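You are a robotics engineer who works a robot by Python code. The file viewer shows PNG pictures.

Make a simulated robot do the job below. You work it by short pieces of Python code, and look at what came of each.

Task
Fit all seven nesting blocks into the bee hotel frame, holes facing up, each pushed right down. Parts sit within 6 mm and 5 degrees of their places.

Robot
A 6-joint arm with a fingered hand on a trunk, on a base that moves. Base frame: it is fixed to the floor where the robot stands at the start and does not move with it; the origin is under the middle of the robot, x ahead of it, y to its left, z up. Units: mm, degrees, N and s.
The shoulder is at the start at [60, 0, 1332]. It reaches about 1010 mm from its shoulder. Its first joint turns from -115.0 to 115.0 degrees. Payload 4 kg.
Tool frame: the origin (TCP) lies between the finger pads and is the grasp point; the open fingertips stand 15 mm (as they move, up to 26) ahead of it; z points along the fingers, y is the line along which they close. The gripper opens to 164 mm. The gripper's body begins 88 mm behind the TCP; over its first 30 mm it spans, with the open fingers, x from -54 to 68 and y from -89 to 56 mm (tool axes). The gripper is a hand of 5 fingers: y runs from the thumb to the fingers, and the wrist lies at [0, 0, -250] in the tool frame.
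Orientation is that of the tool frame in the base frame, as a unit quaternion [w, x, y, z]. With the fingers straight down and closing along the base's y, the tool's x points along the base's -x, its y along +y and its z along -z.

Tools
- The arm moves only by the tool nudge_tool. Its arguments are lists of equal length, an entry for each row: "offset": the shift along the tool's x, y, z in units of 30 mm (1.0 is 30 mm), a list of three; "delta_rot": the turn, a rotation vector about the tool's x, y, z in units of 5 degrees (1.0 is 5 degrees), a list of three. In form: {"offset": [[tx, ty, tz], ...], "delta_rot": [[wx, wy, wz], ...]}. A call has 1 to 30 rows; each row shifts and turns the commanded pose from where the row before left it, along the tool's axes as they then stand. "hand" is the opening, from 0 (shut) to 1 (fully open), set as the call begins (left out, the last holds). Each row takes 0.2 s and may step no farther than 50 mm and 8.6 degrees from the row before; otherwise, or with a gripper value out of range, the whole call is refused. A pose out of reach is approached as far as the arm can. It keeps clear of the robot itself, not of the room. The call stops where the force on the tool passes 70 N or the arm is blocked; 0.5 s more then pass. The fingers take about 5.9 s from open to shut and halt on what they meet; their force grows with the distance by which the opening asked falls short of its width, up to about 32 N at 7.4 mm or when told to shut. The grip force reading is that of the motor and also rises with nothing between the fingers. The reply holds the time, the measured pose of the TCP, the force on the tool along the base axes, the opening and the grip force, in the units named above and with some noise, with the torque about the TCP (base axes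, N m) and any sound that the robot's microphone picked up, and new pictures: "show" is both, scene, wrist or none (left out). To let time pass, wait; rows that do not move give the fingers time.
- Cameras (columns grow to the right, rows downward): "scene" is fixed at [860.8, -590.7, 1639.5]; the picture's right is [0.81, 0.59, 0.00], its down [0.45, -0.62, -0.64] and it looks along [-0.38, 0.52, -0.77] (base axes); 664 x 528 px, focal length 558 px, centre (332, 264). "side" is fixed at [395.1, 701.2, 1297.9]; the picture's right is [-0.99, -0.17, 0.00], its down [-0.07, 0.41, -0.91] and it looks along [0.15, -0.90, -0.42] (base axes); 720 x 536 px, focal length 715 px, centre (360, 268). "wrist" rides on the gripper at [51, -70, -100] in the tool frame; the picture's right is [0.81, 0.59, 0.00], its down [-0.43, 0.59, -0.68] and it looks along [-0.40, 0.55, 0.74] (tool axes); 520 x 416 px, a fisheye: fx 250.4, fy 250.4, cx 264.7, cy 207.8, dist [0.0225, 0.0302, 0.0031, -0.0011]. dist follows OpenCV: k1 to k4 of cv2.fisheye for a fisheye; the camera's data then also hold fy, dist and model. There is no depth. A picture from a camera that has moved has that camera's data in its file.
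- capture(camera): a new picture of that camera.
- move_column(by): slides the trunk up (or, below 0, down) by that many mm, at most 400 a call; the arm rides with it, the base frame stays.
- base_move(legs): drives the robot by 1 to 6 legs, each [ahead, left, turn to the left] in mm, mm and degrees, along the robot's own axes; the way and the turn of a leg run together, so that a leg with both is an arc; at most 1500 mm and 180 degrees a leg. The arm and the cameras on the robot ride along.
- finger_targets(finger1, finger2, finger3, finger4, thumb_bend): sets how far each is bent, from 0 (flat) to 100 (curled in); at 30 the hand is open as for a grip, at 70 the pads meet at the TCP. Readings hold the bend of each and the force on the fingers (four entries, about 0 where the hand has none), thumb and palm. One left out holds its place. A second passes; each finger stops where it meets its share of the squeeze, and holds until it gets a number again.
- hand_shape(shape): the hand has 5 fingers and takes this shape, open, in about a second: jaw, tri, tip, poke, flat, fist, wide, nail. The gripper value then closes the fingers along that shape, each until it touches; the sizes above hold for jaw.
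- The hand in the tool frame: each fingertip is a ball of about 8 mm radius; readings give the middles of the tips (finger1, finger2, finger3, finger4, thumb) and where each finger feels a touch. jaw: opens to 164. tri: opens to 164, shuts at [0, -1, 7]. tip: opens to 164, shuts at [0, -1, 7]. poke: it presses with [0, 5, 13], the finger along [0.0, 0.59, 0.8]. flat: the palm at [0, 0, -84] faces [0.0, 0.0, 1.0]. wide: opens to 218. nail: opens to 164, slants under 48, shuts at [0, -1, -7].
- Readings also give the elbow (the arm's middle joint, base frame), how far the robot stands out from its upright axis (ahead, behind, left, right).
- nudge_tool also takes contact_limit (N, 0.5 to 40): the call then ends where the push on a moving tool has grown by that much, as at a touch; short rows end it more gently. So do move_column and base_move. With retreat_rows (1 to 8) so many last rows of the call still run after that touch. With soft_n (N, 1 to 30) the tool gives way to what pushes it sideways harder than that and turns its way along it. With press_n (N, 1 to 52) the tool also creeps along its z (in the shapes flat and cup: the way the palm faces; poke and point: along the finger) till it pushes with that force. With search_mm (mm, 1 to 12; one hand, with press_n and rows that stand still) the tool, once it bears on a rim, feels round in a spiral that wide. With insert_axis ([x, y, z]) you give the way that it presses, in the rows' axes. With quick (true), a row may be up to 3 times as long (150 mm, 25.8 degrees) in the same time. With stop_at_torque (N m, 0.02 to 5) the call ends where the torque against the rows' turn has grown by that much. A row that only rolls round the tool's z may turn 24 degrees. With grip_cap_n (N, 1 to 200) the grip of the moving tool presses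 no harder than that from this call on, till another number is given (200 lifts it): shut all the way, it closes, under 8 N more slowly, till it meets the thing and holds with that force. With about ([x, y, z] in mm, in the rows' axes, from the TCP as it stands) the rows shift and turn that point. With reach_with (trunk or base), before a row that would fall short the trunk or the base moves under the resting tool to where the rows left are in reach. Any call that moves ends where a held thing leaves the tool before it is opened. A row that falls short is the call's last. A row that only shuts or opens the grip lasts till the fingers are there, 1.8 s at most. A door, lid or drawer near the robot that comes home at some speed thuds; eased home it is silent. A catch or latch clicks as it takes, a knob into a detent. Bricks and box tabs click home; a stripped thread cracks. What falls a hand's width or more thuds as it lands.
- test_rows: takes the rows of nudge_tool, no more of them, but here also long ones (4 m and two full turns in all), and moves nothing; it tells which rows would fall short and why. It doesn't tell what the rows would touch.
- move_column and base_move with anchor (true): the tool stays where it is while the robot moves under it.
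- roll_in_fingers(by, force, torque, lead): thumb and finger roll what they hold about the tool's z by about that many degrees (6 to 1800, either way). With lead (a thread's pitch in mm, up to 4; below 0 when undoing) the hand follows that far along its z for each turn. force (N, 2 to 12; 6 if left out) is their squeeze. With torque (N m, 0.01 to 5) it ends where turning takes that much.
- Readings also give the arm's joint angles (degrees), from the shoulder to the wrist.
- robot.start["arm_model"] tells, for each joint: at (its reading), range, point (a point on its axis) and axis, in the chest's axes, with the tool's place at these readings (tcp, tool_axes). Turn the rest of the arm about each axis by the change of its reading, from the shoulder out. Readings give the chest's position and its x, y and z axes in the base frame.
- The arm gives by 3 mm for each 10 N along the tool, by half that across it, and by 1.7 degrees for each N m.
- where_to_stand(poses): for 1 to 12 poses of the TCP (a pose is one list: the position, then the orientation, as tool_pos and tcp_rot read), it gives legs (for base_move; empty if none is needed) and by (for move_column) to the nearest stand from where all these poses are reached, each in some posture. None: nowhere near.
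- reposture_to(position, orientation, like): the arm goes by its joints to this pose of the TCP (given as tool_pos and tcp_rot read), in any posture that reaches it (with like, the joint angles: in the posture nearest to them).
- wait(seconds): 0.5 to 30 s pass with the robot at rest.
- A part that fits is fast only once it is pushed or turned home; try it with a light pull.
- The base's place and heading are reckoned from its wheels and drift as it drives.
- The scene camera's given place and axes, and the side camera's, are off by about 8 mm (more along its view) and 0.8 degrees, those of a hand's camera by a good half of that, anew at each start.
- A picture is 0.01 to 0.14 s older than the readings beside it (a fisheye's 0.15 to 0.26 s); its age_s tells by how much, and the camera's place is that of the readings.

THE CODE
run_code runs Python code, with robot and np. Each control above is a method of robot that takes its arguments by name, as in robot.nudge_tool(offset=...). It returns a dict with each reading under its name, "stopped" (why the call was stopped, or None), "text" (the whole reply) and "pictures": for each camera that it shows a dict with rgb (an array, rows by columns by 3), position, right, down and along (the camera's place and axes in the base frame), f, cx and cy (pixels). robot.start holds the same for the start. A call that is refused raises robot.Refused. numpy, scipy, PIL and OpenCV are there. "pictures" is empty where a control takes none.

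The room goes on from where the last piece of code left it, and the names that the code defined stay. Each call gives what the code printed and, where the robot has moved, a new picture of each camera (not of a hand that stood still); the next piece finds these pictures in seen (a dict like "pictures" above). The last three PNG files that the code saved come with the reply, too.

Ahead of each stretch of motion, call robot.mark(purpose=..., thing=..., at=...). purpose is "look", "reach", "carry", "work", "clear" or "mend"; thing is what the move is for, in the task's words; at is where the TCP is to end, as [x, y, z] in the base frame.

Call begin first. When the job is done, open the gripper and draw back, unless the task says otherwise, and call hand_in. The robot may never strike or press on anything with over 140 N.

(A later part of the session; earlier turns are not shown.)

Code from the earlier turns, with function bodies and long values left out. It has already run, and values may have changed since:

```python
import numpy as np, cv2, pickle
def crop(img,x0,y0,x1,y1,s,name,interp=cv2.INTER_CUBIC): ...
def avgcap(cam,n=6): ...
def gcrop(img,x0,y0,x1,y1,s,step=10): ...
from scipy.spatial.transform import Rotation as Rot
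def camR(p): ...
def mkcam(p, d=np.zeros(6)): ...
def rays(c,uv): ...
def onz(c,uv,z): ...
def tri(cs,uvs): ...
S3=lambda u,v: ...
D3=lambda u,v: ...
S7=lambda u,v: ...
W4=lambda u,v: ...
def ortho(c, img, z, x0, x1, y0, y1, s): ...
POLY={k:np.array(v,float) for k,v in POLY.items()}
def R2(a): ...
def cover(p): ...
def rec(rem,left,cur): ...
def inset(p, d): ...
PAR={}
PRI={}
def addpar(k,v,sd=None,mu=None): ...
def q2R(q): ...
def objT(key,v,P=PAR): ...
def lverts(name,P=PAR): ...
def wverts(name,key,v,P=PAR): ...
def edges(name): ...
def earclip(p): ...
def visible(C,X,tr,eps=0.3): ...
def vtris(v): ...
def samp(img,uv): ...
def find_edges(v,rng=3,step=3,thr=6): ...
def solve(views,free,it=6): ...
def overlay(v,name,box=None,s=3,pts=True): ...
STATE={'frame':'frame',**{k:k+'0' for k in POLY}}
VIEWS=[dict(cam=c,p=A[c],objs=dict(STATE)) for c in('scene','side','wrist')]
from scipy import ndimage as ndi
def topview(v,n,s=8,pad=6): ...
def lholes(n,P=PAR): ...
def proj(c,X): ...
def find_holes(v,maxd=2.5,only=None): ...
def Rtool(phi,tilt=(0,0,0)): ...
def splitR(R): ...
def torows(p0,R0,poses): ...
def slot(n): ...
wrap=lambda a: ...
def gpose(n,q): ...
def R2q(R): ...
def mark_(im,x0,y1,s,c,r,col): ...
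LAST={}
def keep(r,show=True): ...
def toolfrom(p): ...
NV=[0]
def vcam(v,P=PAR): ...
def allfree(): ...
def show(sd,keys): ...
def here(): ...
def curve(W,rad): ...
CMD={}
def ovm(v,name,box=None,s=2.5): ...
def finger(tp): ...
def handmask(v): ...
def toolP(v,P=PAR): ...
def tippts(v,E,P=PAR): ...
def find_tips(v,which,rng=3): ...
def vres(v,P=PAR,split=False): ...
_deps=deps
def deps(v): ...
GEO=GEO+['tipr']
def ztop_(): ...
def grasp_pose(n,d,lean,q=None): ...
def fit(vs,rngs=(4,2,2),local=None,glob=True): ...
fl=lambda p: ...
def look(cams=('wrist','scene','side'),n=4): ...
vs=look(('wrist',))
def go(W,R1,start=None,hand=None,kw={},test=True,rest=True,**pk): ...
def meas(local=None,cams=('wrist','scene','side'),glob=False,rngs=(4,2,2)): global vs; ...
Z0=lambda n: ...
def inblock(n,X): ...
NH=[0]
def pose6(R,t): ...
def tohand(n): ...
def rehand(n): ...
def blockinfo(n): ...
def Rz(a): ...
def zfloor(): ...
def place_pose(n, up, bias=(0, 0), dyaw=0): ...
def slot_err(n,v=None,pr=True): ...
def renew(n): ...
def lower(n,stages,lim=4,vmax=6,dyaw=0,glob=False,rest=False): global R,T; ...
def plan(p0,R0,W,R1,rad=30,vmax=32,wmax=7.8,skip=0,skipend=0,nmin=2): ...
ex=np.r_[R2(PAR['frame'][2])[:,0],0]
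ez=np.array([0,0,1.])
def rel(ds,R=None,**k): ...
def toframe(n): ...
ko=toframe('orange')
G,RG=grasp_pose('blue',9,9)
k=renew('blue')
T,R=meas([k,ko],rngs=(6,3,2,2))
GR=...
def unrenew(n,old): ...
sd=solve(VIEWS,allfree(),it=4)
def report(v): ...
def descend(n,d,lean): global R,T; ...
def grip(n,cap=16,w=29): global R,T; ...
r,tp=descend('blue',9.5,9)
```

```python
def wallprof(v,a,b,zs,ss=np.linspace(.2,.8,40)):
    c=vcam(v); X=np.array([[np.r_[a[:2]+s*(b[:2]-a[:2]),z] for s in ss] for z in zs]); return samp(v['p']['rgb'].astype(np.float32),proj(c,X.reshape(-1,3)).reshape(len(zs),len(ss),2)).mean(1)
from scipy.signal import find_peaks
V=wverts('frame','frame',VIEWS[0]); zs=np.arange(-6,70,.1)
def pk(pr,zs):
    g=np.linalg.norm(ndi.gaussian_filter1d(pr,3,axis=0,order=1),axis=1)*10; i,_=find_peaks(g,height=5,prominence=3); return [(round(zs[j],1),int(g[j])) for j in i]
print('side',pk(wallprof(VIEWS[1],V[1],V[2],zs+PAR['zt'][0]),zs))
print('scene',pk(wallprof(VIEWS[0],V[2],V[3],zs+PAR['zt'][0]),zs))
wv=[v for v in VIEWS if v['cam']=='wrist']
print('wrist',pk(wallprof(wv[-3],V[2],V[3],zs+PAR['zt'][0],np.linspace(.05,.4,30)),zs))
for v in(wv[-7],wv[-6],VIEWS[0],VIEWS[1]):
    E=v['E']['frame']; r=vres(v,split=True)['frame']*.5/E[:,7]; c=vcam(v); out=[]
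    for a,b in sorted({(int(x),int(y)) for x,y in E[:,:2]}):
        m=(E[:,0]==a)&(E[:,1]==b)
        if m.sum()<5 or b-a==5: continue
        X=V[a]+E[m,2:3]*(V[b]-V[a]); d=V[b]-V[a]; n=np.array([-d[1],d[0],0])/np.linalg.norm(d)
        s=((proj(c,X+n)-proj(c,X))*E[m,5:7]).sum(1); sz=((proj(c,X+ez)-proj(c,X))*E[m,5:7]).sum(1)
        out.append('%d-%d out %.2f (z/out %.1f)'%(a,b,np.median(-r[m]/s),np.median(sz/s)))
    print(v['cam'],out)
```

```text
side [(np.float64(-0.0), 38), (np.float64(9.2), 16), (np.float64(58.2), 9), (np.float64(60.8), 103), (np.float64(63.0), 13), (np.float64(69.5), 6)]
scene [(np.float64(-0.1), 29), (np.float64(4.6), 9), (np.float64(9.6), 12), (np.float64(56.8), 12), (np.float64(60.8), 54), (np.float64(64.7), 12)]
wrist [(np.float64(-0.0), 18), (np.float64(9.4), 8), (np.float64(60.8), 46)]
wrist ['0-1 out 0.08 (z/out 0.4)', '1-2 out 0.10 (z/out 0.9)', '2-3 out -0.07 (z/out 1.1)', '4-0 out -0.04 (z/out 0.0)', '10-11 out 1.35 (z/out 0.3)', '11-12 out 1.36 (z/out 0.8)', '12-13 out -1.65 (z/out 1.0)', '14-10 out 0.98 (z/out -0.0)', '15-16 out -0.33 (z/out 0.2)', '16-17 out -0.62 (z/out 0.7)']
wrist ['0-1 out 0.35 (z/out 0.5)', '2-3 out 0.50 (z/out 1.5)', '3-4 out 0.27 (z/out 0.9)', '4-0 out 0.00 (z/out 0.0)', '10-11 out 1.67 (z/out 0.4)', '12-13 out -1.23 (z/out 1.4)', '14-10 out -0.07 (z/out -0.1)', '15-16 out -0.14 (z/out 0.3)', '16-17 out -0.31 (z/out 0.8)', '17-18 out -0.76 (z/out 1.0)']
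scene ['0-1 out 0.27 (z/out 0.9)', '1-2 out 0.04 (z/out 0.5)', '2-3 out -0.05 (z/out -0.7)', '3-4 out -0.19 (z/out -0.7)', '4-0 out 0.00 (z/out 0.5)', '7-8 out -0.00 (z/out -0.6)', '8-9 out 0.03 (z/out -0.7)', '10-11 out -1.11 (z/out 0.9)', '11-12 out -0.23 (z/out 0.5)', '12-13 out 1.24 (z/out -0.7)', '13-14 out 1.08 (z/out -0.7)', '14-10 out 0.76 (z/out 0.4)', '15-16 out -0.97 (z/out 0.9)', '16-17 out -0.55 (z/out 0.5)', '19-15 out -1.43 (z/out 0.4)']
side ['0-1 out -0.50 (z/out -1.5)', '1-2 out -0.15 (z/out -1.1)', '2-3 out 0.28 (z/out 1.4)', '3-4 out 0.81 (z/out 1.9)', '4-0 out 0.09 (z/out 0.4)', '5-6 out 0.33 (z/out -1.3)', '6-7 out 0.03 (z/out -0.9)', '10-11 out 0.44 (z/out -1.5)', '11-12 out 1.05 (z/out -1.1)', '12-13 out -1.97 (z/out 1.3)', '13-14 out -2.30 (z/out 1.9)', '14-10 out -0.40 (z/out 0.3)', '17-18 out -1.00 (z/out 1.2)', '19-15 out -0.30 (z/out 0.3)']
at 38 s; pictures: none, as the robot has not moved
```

```python
_edges=edges
def edges(name):
    E=_edges(name)
    return [e for e in E if not(name=='frame' and 10<=e[0]<15 and 10<=e[1]<15)]
for v in VIEWS:
    E=v['E'].get('frame')
    if E is not None: v['E']['frame']=E[~((E[:,0]>=10)&(E[:,0]<15)&(E[:,1]>=10)&(E[:,1]<15))]
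addpar('zin',10,.5); GEO=GEO+['zin']; PRI['fdim'][0][:]=[.5,13,61,9.5]; PRI['fdim'][1][:]=[.15,3,5,.3]
_objT=objT
def objT(key,v,P=PAR):
    R,t=_objT(key,v,P)
    if '_in' in key and len(P[key])==3: t[2]=P['zt'][0]+P['zin'][0]
    return R,t
def deps(v): return _deps(v)|{'tipr','zin'}
def zfloor(): return PAR['zt'][0]+PAR['zin'][0]
sd=solve(VIEWS,allfree(),it=4); show(sd,['wrist','frame','zt','cell','fdim','zin','H','ins']); slot_err('orange'); T,R=toolP(vs[0])
def carry(n,up,bias,lift,skip=60,rad=None,vmax=25,extra=()):
    global T,R
    T,R=toolP(vs[0]); Ph,Rh=place_pose(n,up,bias)
    robot.mark(purpose='carry',thing=n+' nesting block',at=fl(place_pose(n,0)[0]))
    r=go([T+lift*ez,np.r_[Ph[:2],T[2]+lift],Ph],Rh,start=(T,R),rad=rad or [(30,40),(40,20)],skip=skip,skipend=8,vmax=vmax)
    k=rehand(n); T,R=meas([k,*extra],rngs=(5,3,2,2)); blockinfo(n); slot_err(n); ovm(vs[0],'a.png')
def tips_in_frame(T,R): return (np.array(LAST['fingertips'])@R.T+T-np.r_[PAR['frame'][:2],zfloor()+PAR['H'][0]])@Rz(PAR['frame'][2])
carry('blue',62,(-1.5,1.8),95,skip=55)
print(tips_in_frame(*place_pose('blue',0,(.8,-.5))))
```

```text
wrist [-0.9  -4.39  5.5  -0.27 -0.2   0.43] +- [0.13 0.17 0.21 0.04 0.05 0.04]
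frame [ 420.11 -100.91   12.03] +- [0.32 0.32 0.06]
zt [821.46] +- [0.4]
cell [35.85] +- [0.04]
fdim [ 0.4  13.47 60.83  9.06] +- [0.06 0.06 0.07 0.09]
zin [10.2] +- [0.04]
H [67.76] +- [0.07]
ins [0.51] +- [0.01]
  orange bottom off [-0.59 -0.91  0.  ] top off [-0.59 -0.91  0.  ] rot [ 0.    0.   -0.24]
t 39.5 stop None pos [718.4, -28.2, 944.3] phi -118.43 tilt [-4.94 -6.91] F [-0.5, -1.3, -0.8] M [-0.04, 0.0, -0.01] w 37.9 gf 15.9 [0.1, 8.3, 7.6, 0.0, 16.0, 0.1]
  ! ['touch: [-, [12.7, 14.7, 6.1], [-12.8, 14.0, 5.2], -, [0.3, -21.0, 5.6]]', "joints allow a turn about the tool's z of: [20.0, -320.0]"]
t 46.0 stop None pos [568.5, -8.5, 957.5] phi 102.44 tilt [-2.76  8.35] F [0.3, -0.4, 0.4] M [-0.01, 0.0, 0.01] w 38.8 gf 15.8 [0.0, 8.5, 8.6, 0.0, 17.1, 0.0]
  ! ['touch: [-, [15.4, 14.0, 5.6], [-14.8, 14.2, 5.1], -, [-0.4, -21.2, 6.9]]', "joints allow a turn about the tool's z of: [250.0, -90.0]"]
  rest F [0.1, 0.2, -1.2] M [0.02, 0.01, 0.0]
  rows 34 aim [569.44  -9.52 957.24]
  wrist edges 410 0.13 {'orange': (10, 0.08), 'blue': (6, 0.03), 'red': (4, 0.06)}
  scene edges 560 0.13 {}
  side edges 787 0.25 {}
tool [569.3  -10.71 957.4 ] phi 102.35 [-2.8   8.32] nz [-1.27 -1.79  0.42 -0.01  0.05  0.01] | vs aim [-0.14 -1.19  0.16] [-0.3   0.12 -0.29]
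blue_h10 [ 47.04  14.47  10.58 180.26   7.83  -0.56] +- [0.05 0.08 0.1  0.08 0.07 0.09]
 block [612.2   13.18 892.73] [-167.34   -0.9     0.35] tips [[63.7, -4.9, -8.5], [33.9, -4.7, -11.1], [49.3, 40.5, -9.1]]
  blue bottom off [-3.24 -0.65 61.88] top off [-2.18 -0.23 61.87] rot [-0.35  0.9   0.63]
[[ 73.19  27.84   5.95]
 [152.24  76.13  -8.53]
 [181.96  75.87 -11.11]
 [261.91  25.93 -18.49]
 [166.63  30.66  -9.06]]
at 46 s; pictures: scene, wrist, side, a.png
```

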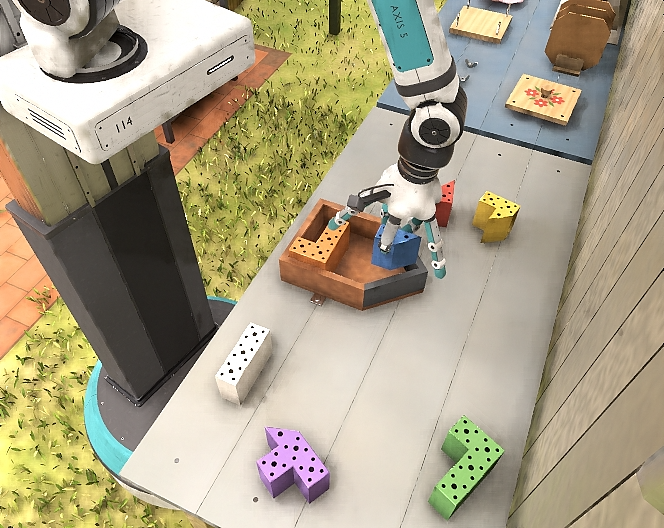

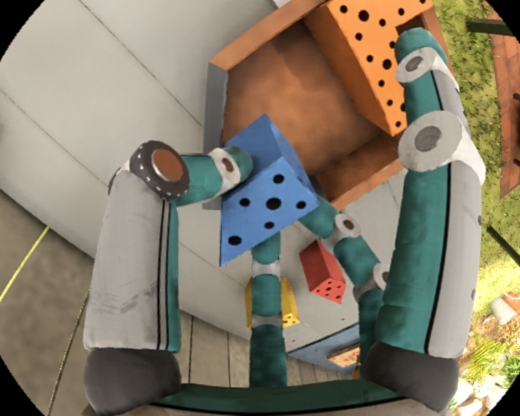

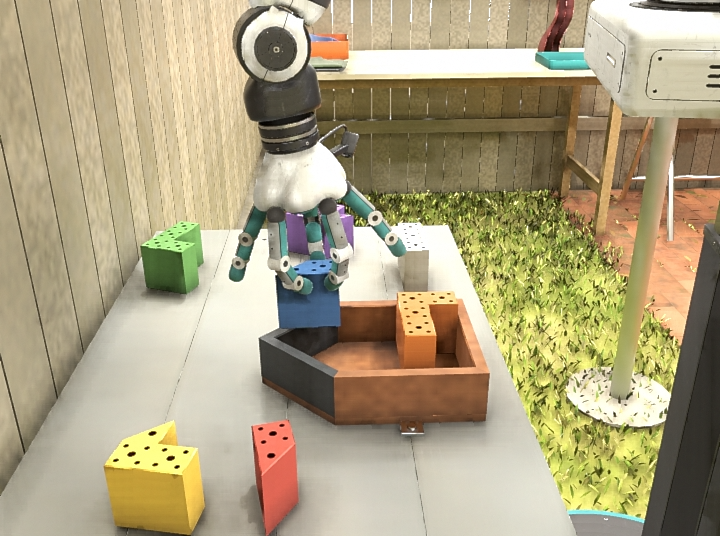

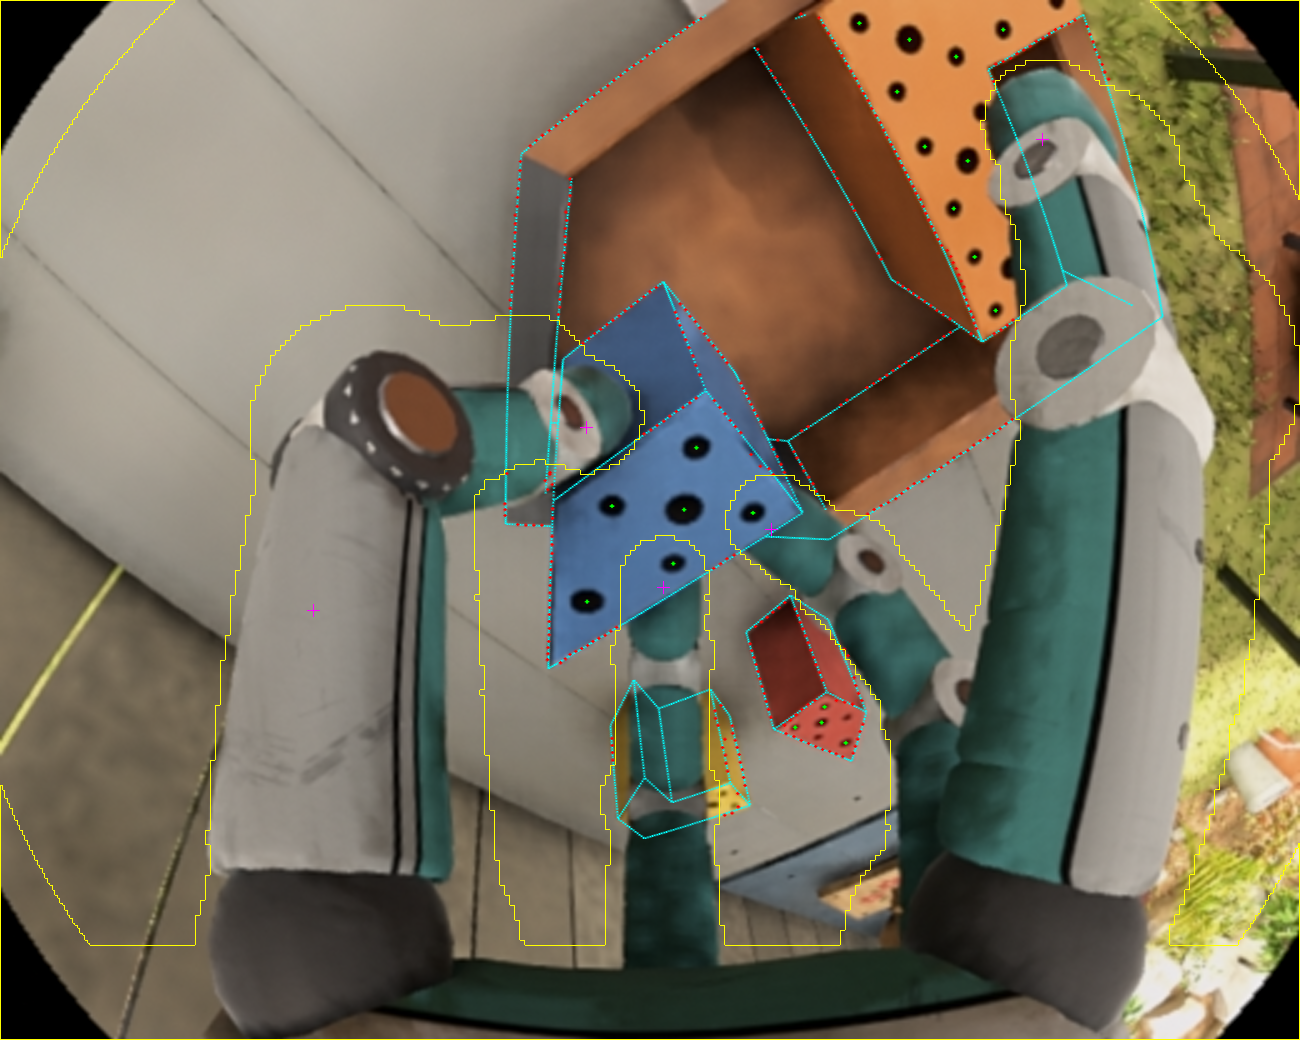

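```python
D=lower('blue',[(52,(-1.6,.6)),(13,(-.2,-.1))],rest=True)
```

```text
t 49.1 stop None pos [568.6, -8.0, 907.7] phi 101.86 tilt [-2.29  7.6 ] F [-0.3, -0.3, -1.2] M [-0.01, 0.01, 0.01] w 38.1 gf 16.0 [0.0, 8.5, 7.9, 0.0, 16.4, 0.0]
  ! ['touch: [-, [14.8, 14.5, 5.7], [-14.4, 13.6, 6.5], -, [0.2, -21.5, 5.8]]', "joints allow a turn about the tool's z of: [250.0, -90.0]"]
  rest F [0.6, -1.0, -0.6] M [0.0, 0.05, -0.02]
  rows 11 aim [571.29 -10.09 908.5 ]
  wrist edges 424 0.14 {'orange': (1, 0.22), 'blue': (6, 0.05), 'red': (2, 0.04)}
  scene edges 541 0.13 {}
  side edges 739 0.25 {}
tool [569.73  -9.26 908.5 ] phi 101.86 [-2.29  7.61] nz [-0.62 -1.88  0.19 -0.01  0.02  0.02] | vs aim [-1.56  0.82 -0.  ] [-0.09  0.07  0.13]
blue_h11 [ 47.21  15.     9.57 180.46   7.22   0.11] +- [0.05 0.08 0.09 0.08 0.07 0.11]
  blue bottom off [-2.28  0.56 12.66] top off [-1.45  1.41 12.65] rot [-0.72  0.71  0.33]
at 50 s; pictures: scene, wrist, side
```

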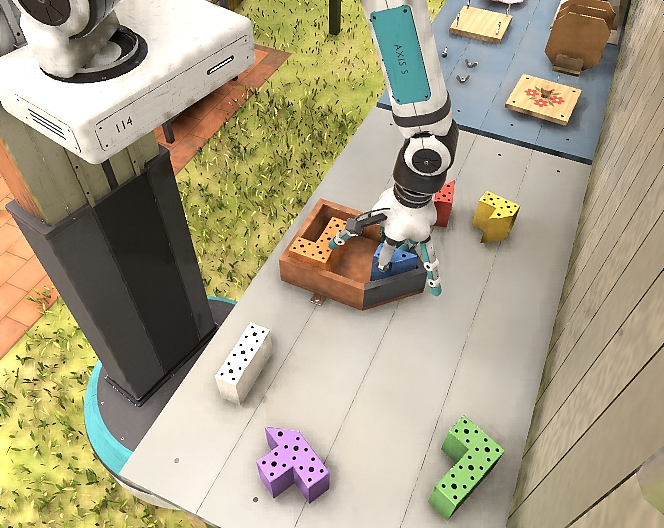

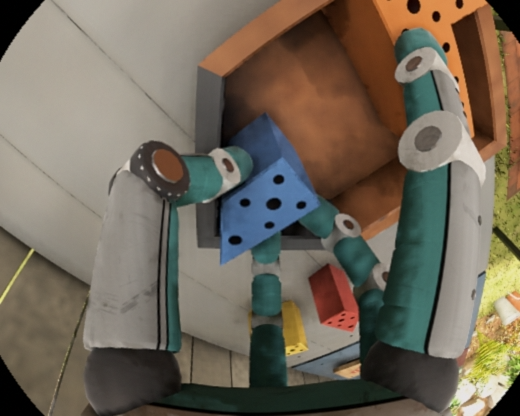

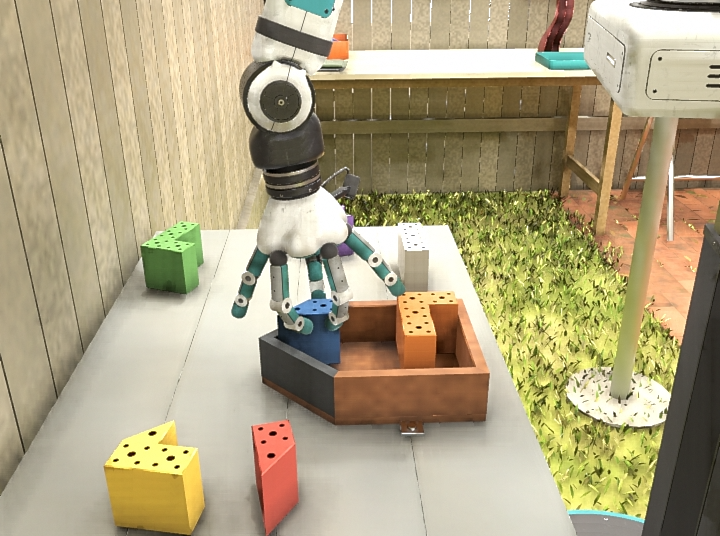

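```python
LOG=[]
_nt=robot.nudge_tool
def nudge(**k):
    r=_nt(**k); LOG.append((k,{a:b for a,b in r.items() if a!='pictures'},NV[0])); return r
def go(W,R1,start=None,hand=None,kw={},test=True,rest=True,**pk):
    p0,R0=start if start is not None else here(); ps=plan(p0,R0,W,R1,**pk); rows=torows(p0,R0,ps)
    if test:
        tx=robot.test_rows(**torows(p0,R0,ps[::-1][::2][::-1] if len(ps)>30 else ps))['text']
        if not tx.startswith('every row'): print('NOT MOVED:',tx); raise RuntimeError(tx)
    n=len(ps); cuts=[0,n] if n<=30 else [0,n-30,n]
    for a,b in zip(cuts[:-1],cuts[1:]):
        k=dict(kw)
        if hand is not None and a==0: k['hand']=hand
        r=keep(nudge(offset=rows['offset'][a:b],delta_rot=rows['delta_rot'][a:b],**k))
        ex=[l for l in r['text'].split('\n') if l.split(':')[0] not in robot.start and not l.startswith(('touch','joints allow','stopped'))]
        if ex: print('  !',ex)
        if r['stopped']: break
    if rest: keep(robot.wait(seconds=0.5),False); print('  rest F',LAST['force'],'M',LAST['moment'])
    CMD.update(p=np.array(W[-1],float),R=R1); print('  rows',n,'aim',CMD['p']); return r
D=lower('blue',[(7,(.7,-.6)),(3,(.7,-.6))],vmax=3,rest=True); print(tips_in_frame(T,R))
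```

```text
t 51.1 stop None pos [572.8, -9.4, 898.3] phi 101.84 tilt [-1.34  7.35] F [-1.2, 0.9, -0.9] M [0.02, 0.02, -0.01] w 37.9 gf 16.0 [0.0, 8.8, 7.9, 0.0, 15.4, 0.1]
  rest F [-1.1, 1.5, 0.0] M [0.04, 0.03, 0.01]
  rows 6 aim [572.3  -10.71 898.85]
  wrist edges 324 0.13 {'orange': (5, 0.12), 'blue': (6, 0.06), 'red': (1, 0.13)}
  scene edges 531 0.13 {}
  side edges 735 0.23 {}
tool [572.43 -10.98 898.87] phi 101.94 [-1.38  7.24] nz [-0.08 -2.67  0.07 -0.11 -0.    0.05] | vs aim [ 0.13 -0.27  0.01] [0.07 0.17 0.36]
blue_h12 [ 46.87  15.54   9.71 180.89   7.4   -0.06] +- [0.05 0.09 0.11 0.09 0.07 0.15]
  blue bottom off [ 0.66 -0.29  2.98] top off [ 0.62 -0.67  2.98] rot [ 0.32 -0.03  0.79]
[[ 73.12  26.75   8.16]
 [152.15  75.44  -5.04]
 [181.73  76.09  -7.86]
 [262.04  25.67 -14.75]
 [166.68  30.02  -6.04]]
at 52 s; pictures: scene, wrist, side
```

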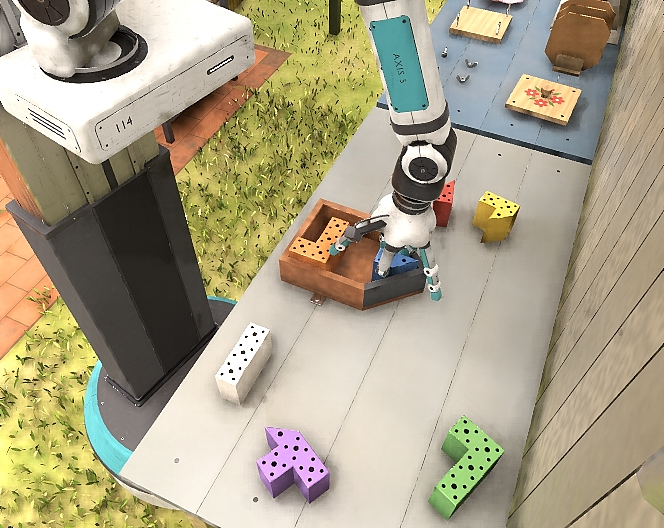

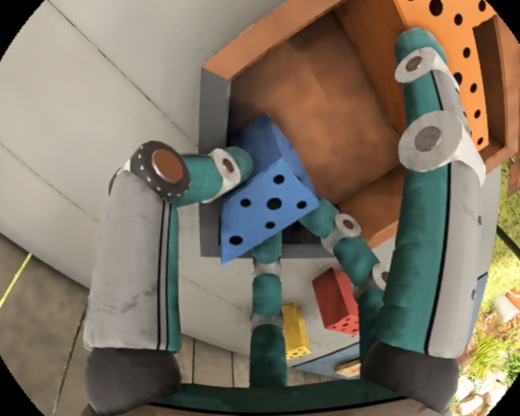

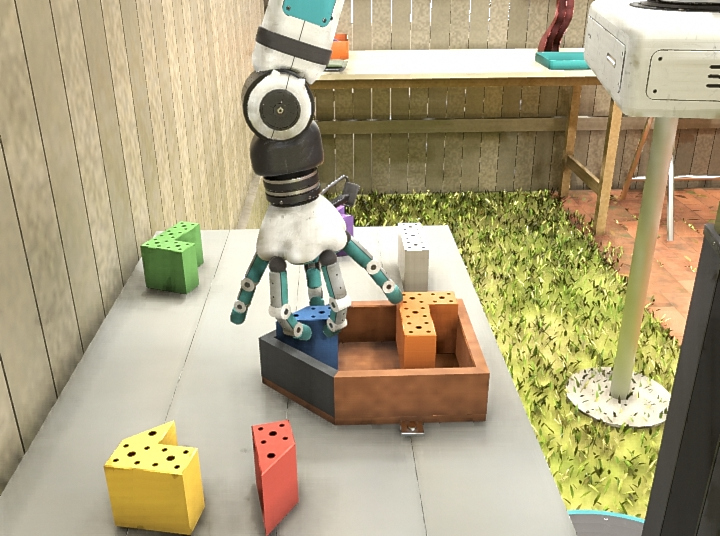

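```python
robot.mark(purpose='work',thing='blue nesting block',at=fl(T-3*ez))
r=keep(robot.finger_targets(finger1=0,finger4=0)); print(r['fingertips'],r['bend'],r['shape'])
k=rehand('blue'); T,R=meas([k]); slot_err('blue'); print(tips_in_frame(T,R))
```

```text
t 52.6 stop None pos [572.8, -9.5, 898.3] phi 101.84 tilt [-1.34  7.35] F [-1.5, 2.7, -1.3] M [0.03, 0.03, -0.01] w 92.3 gf 15.8 [0.0, 8.5, 8.5, 0.0, 15.3, 0.1]
[[106.1, -35.2, -4.2], [14.9, 19.2, 6.5], [-14.3, 19.8, 4.8], [-107.8, -34.8, -5.7], [0.3, -26.2, 5.5]] [12.0, 62.0, 62.0, 11.0, 60.0] fingers
  wrist edges 336 0.13 {'blue': (6, 0.06), 'red': (1, 0.01)}
  scene edges 532 0.13 {'blue': (2, 0.16)}
  side edges 729 0.25 {}
tool [572.41 -10.83 898.82] phi 101.92 [-1.47  7.26] nz [-0.08 -2.51  0.04 -0.19  0.02  0.04] | vs aim [ 0.11 -0.13 -0.03] [-0.03  0.19  0.35]
blue_h13 [ 46.89  15.21  10.13 180.65   7.64  -0.28] +- [0.05 0.09 0.11 0.09 0.08 0.16]
  blue bottom off [ 0.91 -0.15  3.1 ] top off [ 0.64 -0.66  3.09] rot [ 0.43 -0.23  0.53]
[[ 63.    21.33  17.21]
 [152.16  75.58  -5.11]
 [181.34  76.13  -7.19]
 [275.3   21.35  -8.9 ]
 [166.68  30.15  -6.05]]
at 53 s; pictures: scene, wrist, side
```

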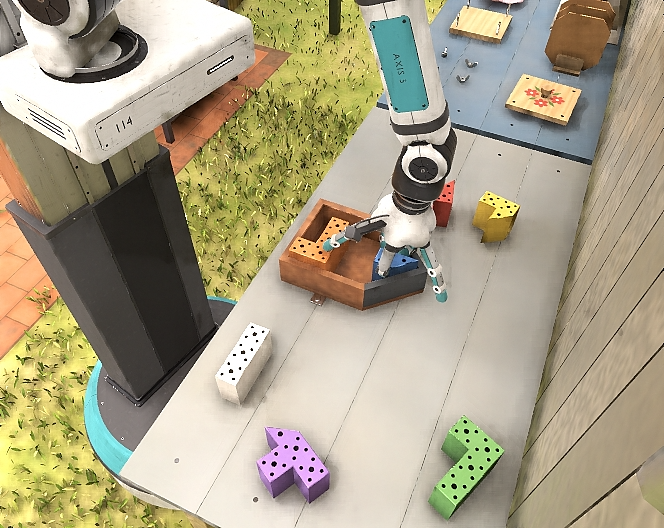

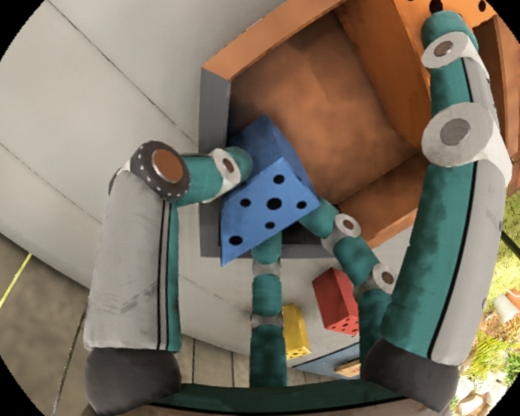

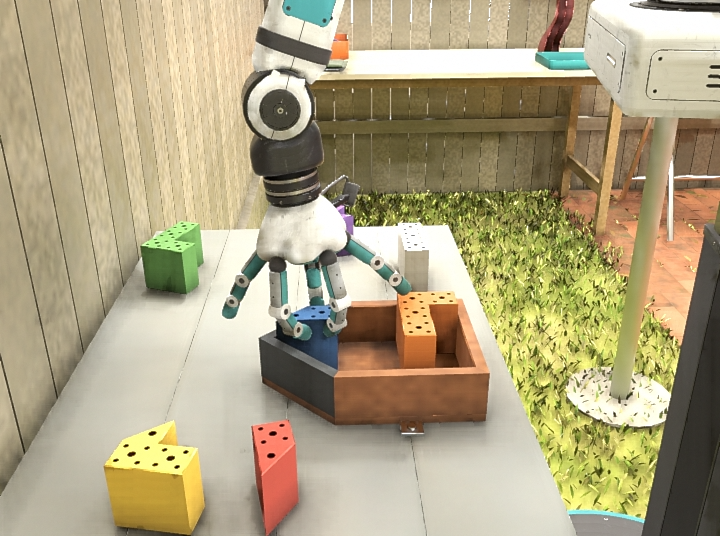

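```python
def rel(ds,R=None,**k):
    R=toolP(vs[0])[1] if R is None else R
    r=keep(nudge(offset=[(R.T@np.array(d,float)/30).tolist() for d in ds],delta_rot=[[0,0,0]]*len(ds),**k)); return r
r=rel([-2*ez,-2*ez,-1.5*ez,0*ex,0*ex],contact_limit=20); print(r.get('mean force'),r['fingertips'])
k=rehand('blue'); T,R=meas([k]); D=slot_err('blue')
assert abs(D[:,2].mean())<.8
kb=toframe('blue')
robot.mark(purpose='clear',thing='blue nesting block',at=fl(T+45*ez))
r=keep(nudge(**Z0(1),hand=48/164)); print(r['fingertips'],r['shape'],r['bend'])
```

```text
t 54.0 stop None pos [573.3, -9.0, 894.7] phi 101.84 tilt [-1.34  7.35] F [-1.7, -0.5, 5.0] M [0.02, -0.01, -0.01] w 93.0 gf 17.7 [0.1, 8.8, 8.8, 0.0, 17.9, 0.0]
[-2.12, 0.28, 5.67] [[107.6, -35.6, -5.7], [14.9, 19.2, 6.5], [-14.3, 19.8, 4.8], [-108.3, -36.7, -6.9], [0.3, -26.2, 5.5]]
  wrist edges 371 0.13 {'blue': (6, 0.06), 'red': (1, 0.06)}
  scene edges 530 0.13 {}
  side edges 733 0.25 {'blue': (2, 0.14)}
tool [573.02 -10.36 895.12] phi 101.89 [-1.5   7.29] nz [ 0.37 -1.14 -0.25 -0.23  0.01  0.02] | vs aim [ 0.72  0.35 -3.73] [-0.06  0.22  0.32]
blue_h14 [ 46.81  15.13  10.61 180.34   7.43  -0.19] +- [0.06 0.1  0.12 0.09 0.07 0.16]
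  blue bottom off [1.2  0.15 0.09] top off [ 1.21 -0.16  0.09] rot [0.26 0.01 0.19]
t 55.5 stop None pos [572.8, -7.9, 892.5] phi 101.84 tilt [-1.3   7.01] F [-3.4, 2.5, 3.4] M [-0.02, -0.01, -0.05] w 47.3 gf 0.1 [0.0, 0.0, 0.0, 0.0, 6.4, 0.0]
[[107.6, -35.6, -5.7], [18.0, 24.3, 6.3], [-18.0, 23.9, 5.7], [-107.4, -35.8, -7.5], [-0.4, -28.3, 4.0]] tri [11.0, 60.0, 60.0, 10.0, 59.0]
at 55 s; pictures: scene, wrist, side
```

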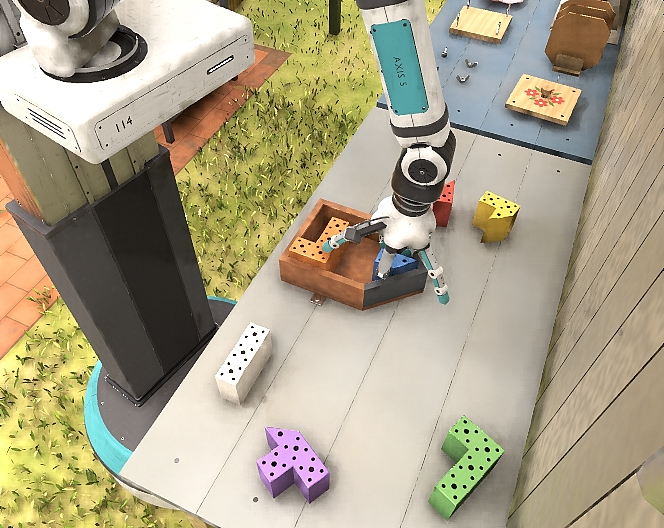

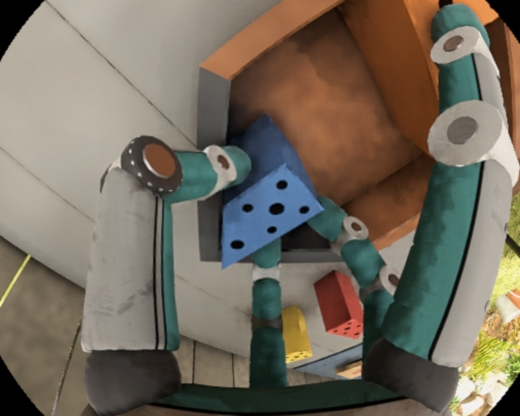

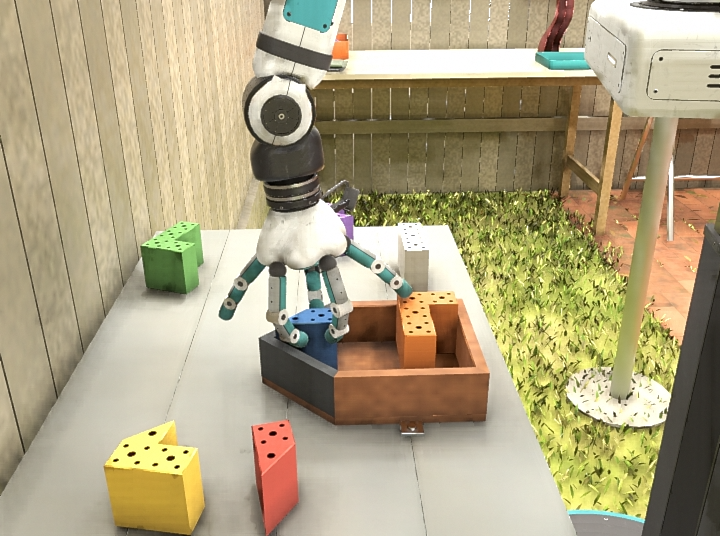

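```python
def reach(n,d,lean,hand=52,zc=955,check=(),start=None,vmax=28):
    global T,R
    T,R=start or toolP(vs[0]); G,RG=grasp_pose(n,d,lean); old=STATE[n]
    robot.mark(purpose='reach',thing=n+' nesting block',at=fl(G))
    r=go([np.r_[T[:2],zc],np.r_[G[:2],zc],G+28*ez],RG,start=(T,R),rad=[(30,50),(50,25)],skip=max(928-T[2],0),skipend=10,vmax=vmax,hand=hand/164 if hand else None)
    k=renew(n); T,R=meas([k]+[STATE[c] for c in check],rngs=(6,3,2,2)); print('moved by',PAR[k]-PAR[old])
    if np.abs(PAR[k]-PAR[old]).max()<.6: unrenew(n,old); solve(vs,[vs[0]['nz']]+[STATE[c] for c in check])
    for c in check: slot_err(c)
    ovm(vs[0],'a.png')
T,R=meas([kb]); slot_err('blue'); print(tips_in_frame(T,R)); kb=renew('blue')
GR['purple']=(84.5,57.1,90)
reach('purple',8,3,check=['blue'])
```

```text
wrist edges 393 0.13 {'blue': (6, 0.06), 'red': (1, 0.05)}
  scene edges 523 0.13 {}
  side edges 730 0.14 {}
tool [572.85  -9.89 893.46] phi 101.79 [-1.45  6.93] nz [-0.58 -1.93  0.94 -0.03  0.01  0.08] | vs aim [ 0.55  0.82 -5.4 ] [-0.02 -0.14  0.22]
blue_in15 [ 616.5    15.86 -168.12] +- [0.07 0.11 0.1 ]
  blue bottom off [1.27 1.68 0.  ] top off [1.27 1.68 0.  ] rot [ 0.    0.   -0.15]
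[[ 62.14  22.03  12.96]
 [149.83  81.56 -10.  ]
 [185.63  81.01 -13.84]
 [275.72  20.92 -11.77]
 [168.15  28.88  -9.99]]
t 59.8 stop None pos [679.8, -370.9, 913.9] phi 73.43 tilt [0.92 3.11] F [-0.6, 0.1, -1.0] M [0.01, 0.0, 0.0] w 51.9 gf 0.0 [0.0, 0.0, 0.1, 0.0, 0.1, 0.1]
  rest F [0.7, -0.3, 0.5] M [0.0, 0.01, -0.02]
  rows 19 aim [ 679.95 -372.06  915.22]
  wrist edges 289 0.15 {'purple': (16, 0.07), 'green': (2, 0.17)}
  scene edges 427 0.13 {}
  side edges 841 0.24 {}
tool [ 678.38 -371.37  914.42] phi 73.52 [0.83 3.2 ] nz [-2.12  0.36 -0.55 -0.06  0.03  0.07] | vs aim [-1.57  0.69 -0.8 ] [-0.02  0.32 -0.01]
purple_t17 [ 582.82 -402.54  -16.49] +- [0.1  0.15 0.05]
blue_in16 [ 616.59   14.51 -167.66] +- [0.13 0.21 0.26]
moved by [-0.01  0.11 -0.03]
  blue bottom off [ 1.22 -0.01  0.  ] top off [ 1.22 -0.01  0.  ] rot [0.  0.  0.3]
at 60 s; pictures: scene, wrist, side, a.png
```

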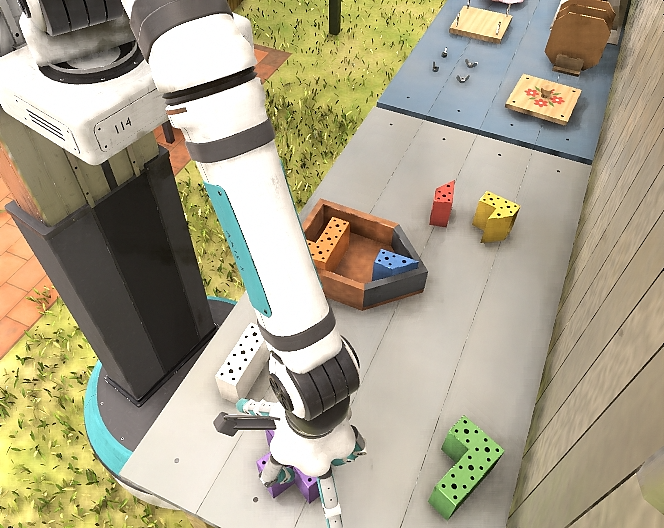

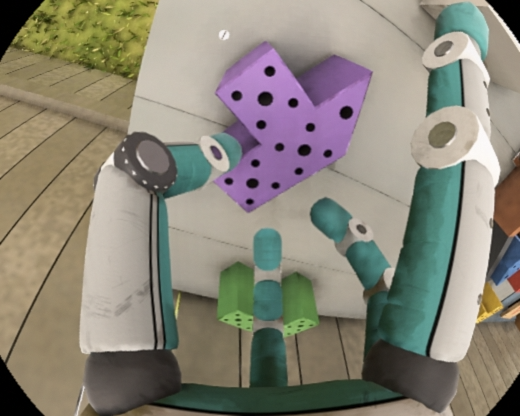

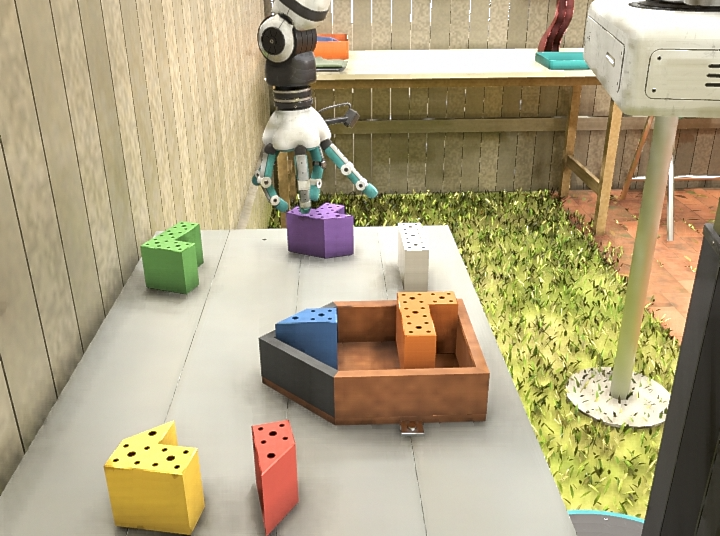

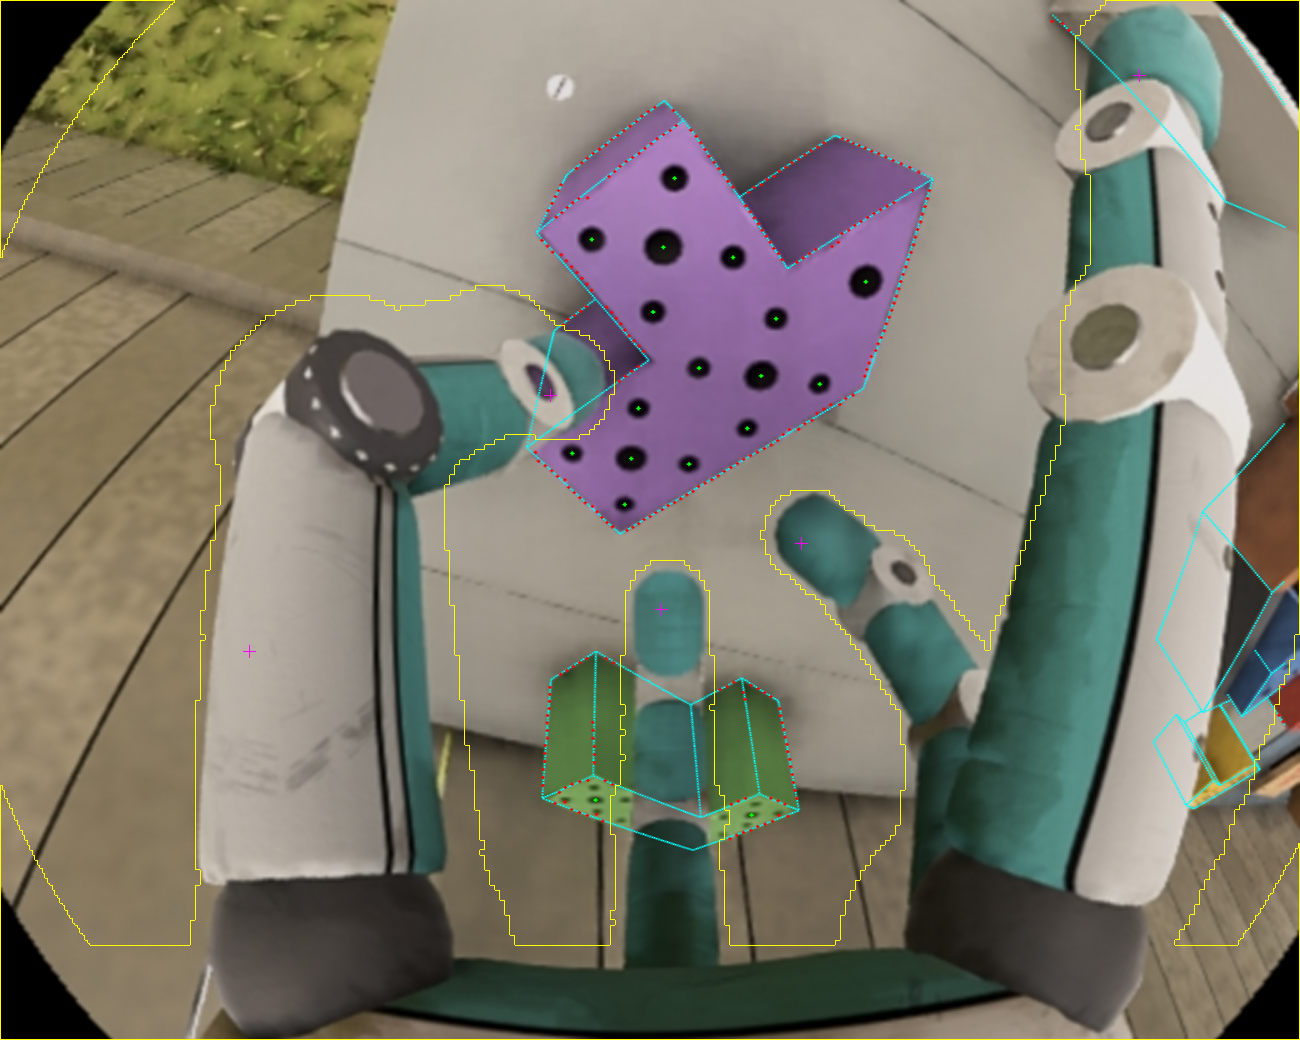

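```python
r,tp=descend('purple',8,3)
assert not r['stopped'] and np.linalg.norm(T-CMD['p'])<2.0
grip('purple',cap=24,w=0)
```

```text
t 62.8 stop None pos [682.6, -372.8, 885.7] phi 73.55 tilt [1.11 2.85] F [-0.4, 0.0, 0.9] M [0.02, 0.01, 0.0] w 51.9 gf 0.0 [0.1, 0.0, 0.0, 0.1, 0.1, 0.1]
  rows 6 aim [ 679.95 -372.06  887.22]
  wrist edges 334 0.13 {'purple': (16, 0.06), 'green': (1, 0.12)}
  scene edges 446 0.13 {}
  side edges 829 0.24 {}
tool [ 680.63 -372.6   887.15] phi 73.55 [1.15 2.87] nz [-0.61  1.48  0.79 -0.04  0.07  0.08] | vs aim [ 0.69 -0.54 -0.06] [ 0.3  -0.    0.01]
[[-22.81  21.36  10.08]
 [ 65.68  83.76  -6.89]
 [104.81  83.68  -9.19]
 [196.57  19.93   1.97]
 [ 85.29  22.27  -9.55]]
t 64.3 stop None pos [680.1, -373.3, 885.8] phi 73.55 tilt [1.11 2.85] F [0.7, -0.9, 0.5] M [-0.03, 0.0, 0.03] w 34.3 gf 23.7 [0.0, 11.0, 12.5, 0.0, 23.9, 0.0]
t 64.8 stop None pos [680.2, -373.4, 885.9] phi 73.55 tilt [1.11 2.85] F [0.9, 0.1, -0.2] M [-0.03, 0.01, 0.01] w 34.4 gf 24.1 [0.0, 11.8, 12.9, 0.1, 24.9, 0.0]
[[93.5, -29.3, 3.4], [11.9, 20.0, 4.7], [-12.4, 21.3, 6.2], [-95.4, -30.4, 2.6], [0.3, -24.0, 5.9]]
  wrist edges 354 0.13 {'purple': (16, 0.04), 'green': (1, 0.11)}
  scene edges 447 0.13 {}
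  side edges 823 0.25 {'white': (1, 0.18)}
tool [ 680.49 -372.1   886.43] phi 73.58 [1.14 2.81] nz [-0.54  1.14 -0.07  0.08 -0.04 -0.05] | vs aim [ 0.54 -0.04 -0.79] [ 0.29 -0.07  0.04]
purple_h18 [-84.37 -56.47  -1.67   0.6   -3.21   0.27] +- [0.03 0.04 0.08 0.03 0.05 0.06]
 block [ 584.03 -401.81  821.14] [-15.83  -0.19   0.6 ] tips [[73.0, 75.7, -7.5], [97.2, 76.7, -10.3], [84.0, 31.5, -9.1]]
at 65 s; pictures: scene, wrist, side
```

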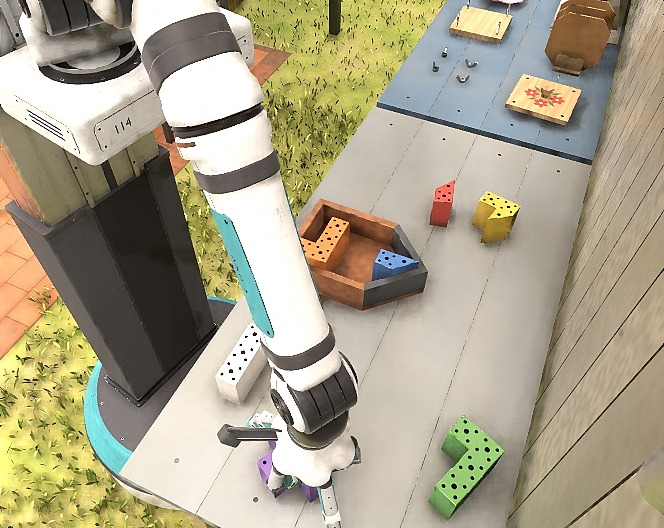

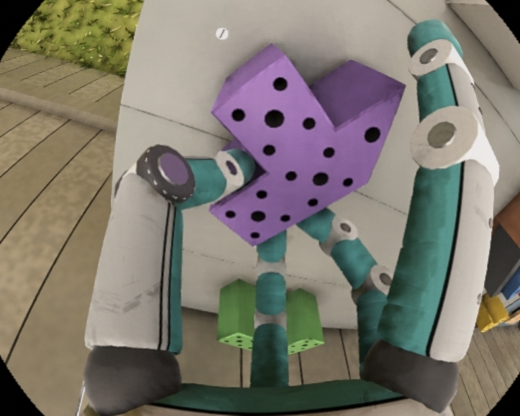

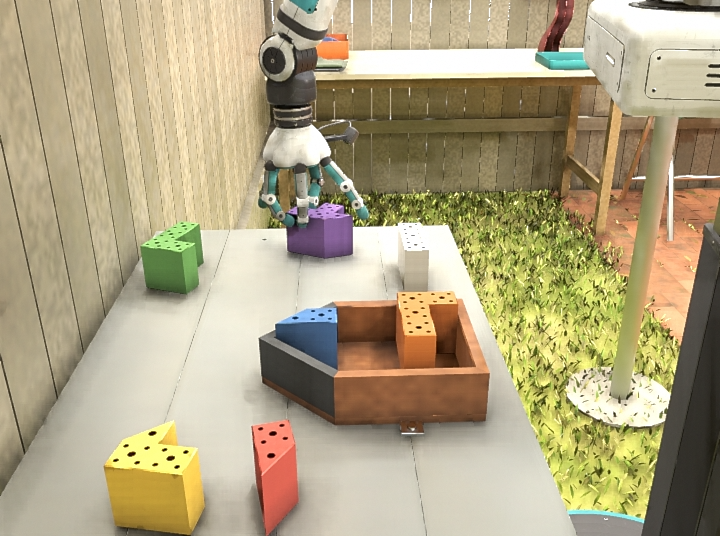

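```python
def clearance(n,level='bottom',v=None,pr=True,shift=(0,0)):
    # least gaps (mm) in plan between this block's outline and the placed blocks and walls
    v=v or vs[0]; V=wverts(n,STATE[n],v); m=len(V)//2; B=(V[m:] if level=='bottom' else V[:m])[:,:2]+R2(PAR['frame'][2])@np.array(shift,float); out={}
    pd=lambda poly,p:cv2.pointPolygonTest((poly*10).astype(np.float32),(float(p[0]*10),float(p[1]*10)),True)/10
    dense=lambda P_:np.vstack([P_+s*(np.roll(P_,-1,0)-P_) for s in np.linspace(0,1,30,endpoint=False)])
    for o in POLY:
        if o!=n and '_in' in STATE[o]:
            W=wverts(o,STATE[o],v); W=W[:len(W)//2,:2]; d=min(min(-pd(W,p) for p in dense(B)),min(-pd(B,p) for p in W))
            if d<8: out[o]=round(d,2)
    I=wverts('frame','frame',v)[10:15,:2]
    for i,nm in enumerate(['wall+y','roof+y','roof-y','wall-y','wall-x']):
        e=I[(i+1)%5]-I[i]; nn=np.array([e[1],-e[0]])/np.linalg.norm(e); d=((B-I[i])@nn).min()
        if d<8: out[nm]=round(float(d),2)
    if pr: print('  gaps',level,out)
    return out
carry('purple',78,(-.5,-1.0),108,skip=50,rad=[(40,60),(45,20)]); clearance('purple')
print(tips_in_frame(*place_pose('purple',0,(.5,-.5))))
```

```text
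t 70.3 stop None pos [510.8, -64.7, 973.7] phi -78.75 tilt [ 0.68 -3.39] F [0.2, -0.1, -1.8] M [-0.06, 0.03, -0.01] w 34.0 gf 23.9 [0.1, 13.4, 15.7, 0.1, 29.1, 0.1]
  rest F [0.2, -0.5, -0.8] M [-0.06, 0.05, -0.01]
  rows 24 aim [508.73 -66.55 974.08]
  wrist edges 506 0.14 {'white': (6, 0.04), 'orange': (8, 0.27), 'purple': (16, 0.06), 'blue': (6, 0.1)}
  scene edges 465 0.13 {}
  side edges 816 0.24 {}
tool [510.49 -65.29 972.52] phi -78.74 [ 0.85 -3.44] nz [ 1.56  0.64 -0.43  0.11 -0.11  0.06] | vs aim [ 1.76  1.26 -1.56] [-0.07 -0.35 -0.17]
purple_h19 [-84.99 -56.86  -4.93  -0.47  -4.07   1.87] +- [0.03 0.04 0.08 0.03 0.05 0.06]
 block [582.63   5.03 905.26] [-169.21   -0.53    1.68] tips [[70.6, 76.2, -7.2], [98.0, 75.9, -10.3], [84.1, 30.8, -9.0]]
  purple bottom off [ 1.03 -0.69 75.2 ] top off [ 1.7   1.29 75.17] rot [-1.68  0.55 -1.23]
  gaps bottom {'orange': 2.1, 'blue': 0.38, 'roof-y': -1.16, 'wall-y': -0.23}
[[185.07  43.18  -0.41]
 [109.15  -4.95  -7.18]
 [ 81.8   -4.68 -10.32]
 [  6.84  42.13 -13.32]
 [ 95.67  40.42  -8.96]]
at 71 s; pictures: scene, wrist, side, a.png
```

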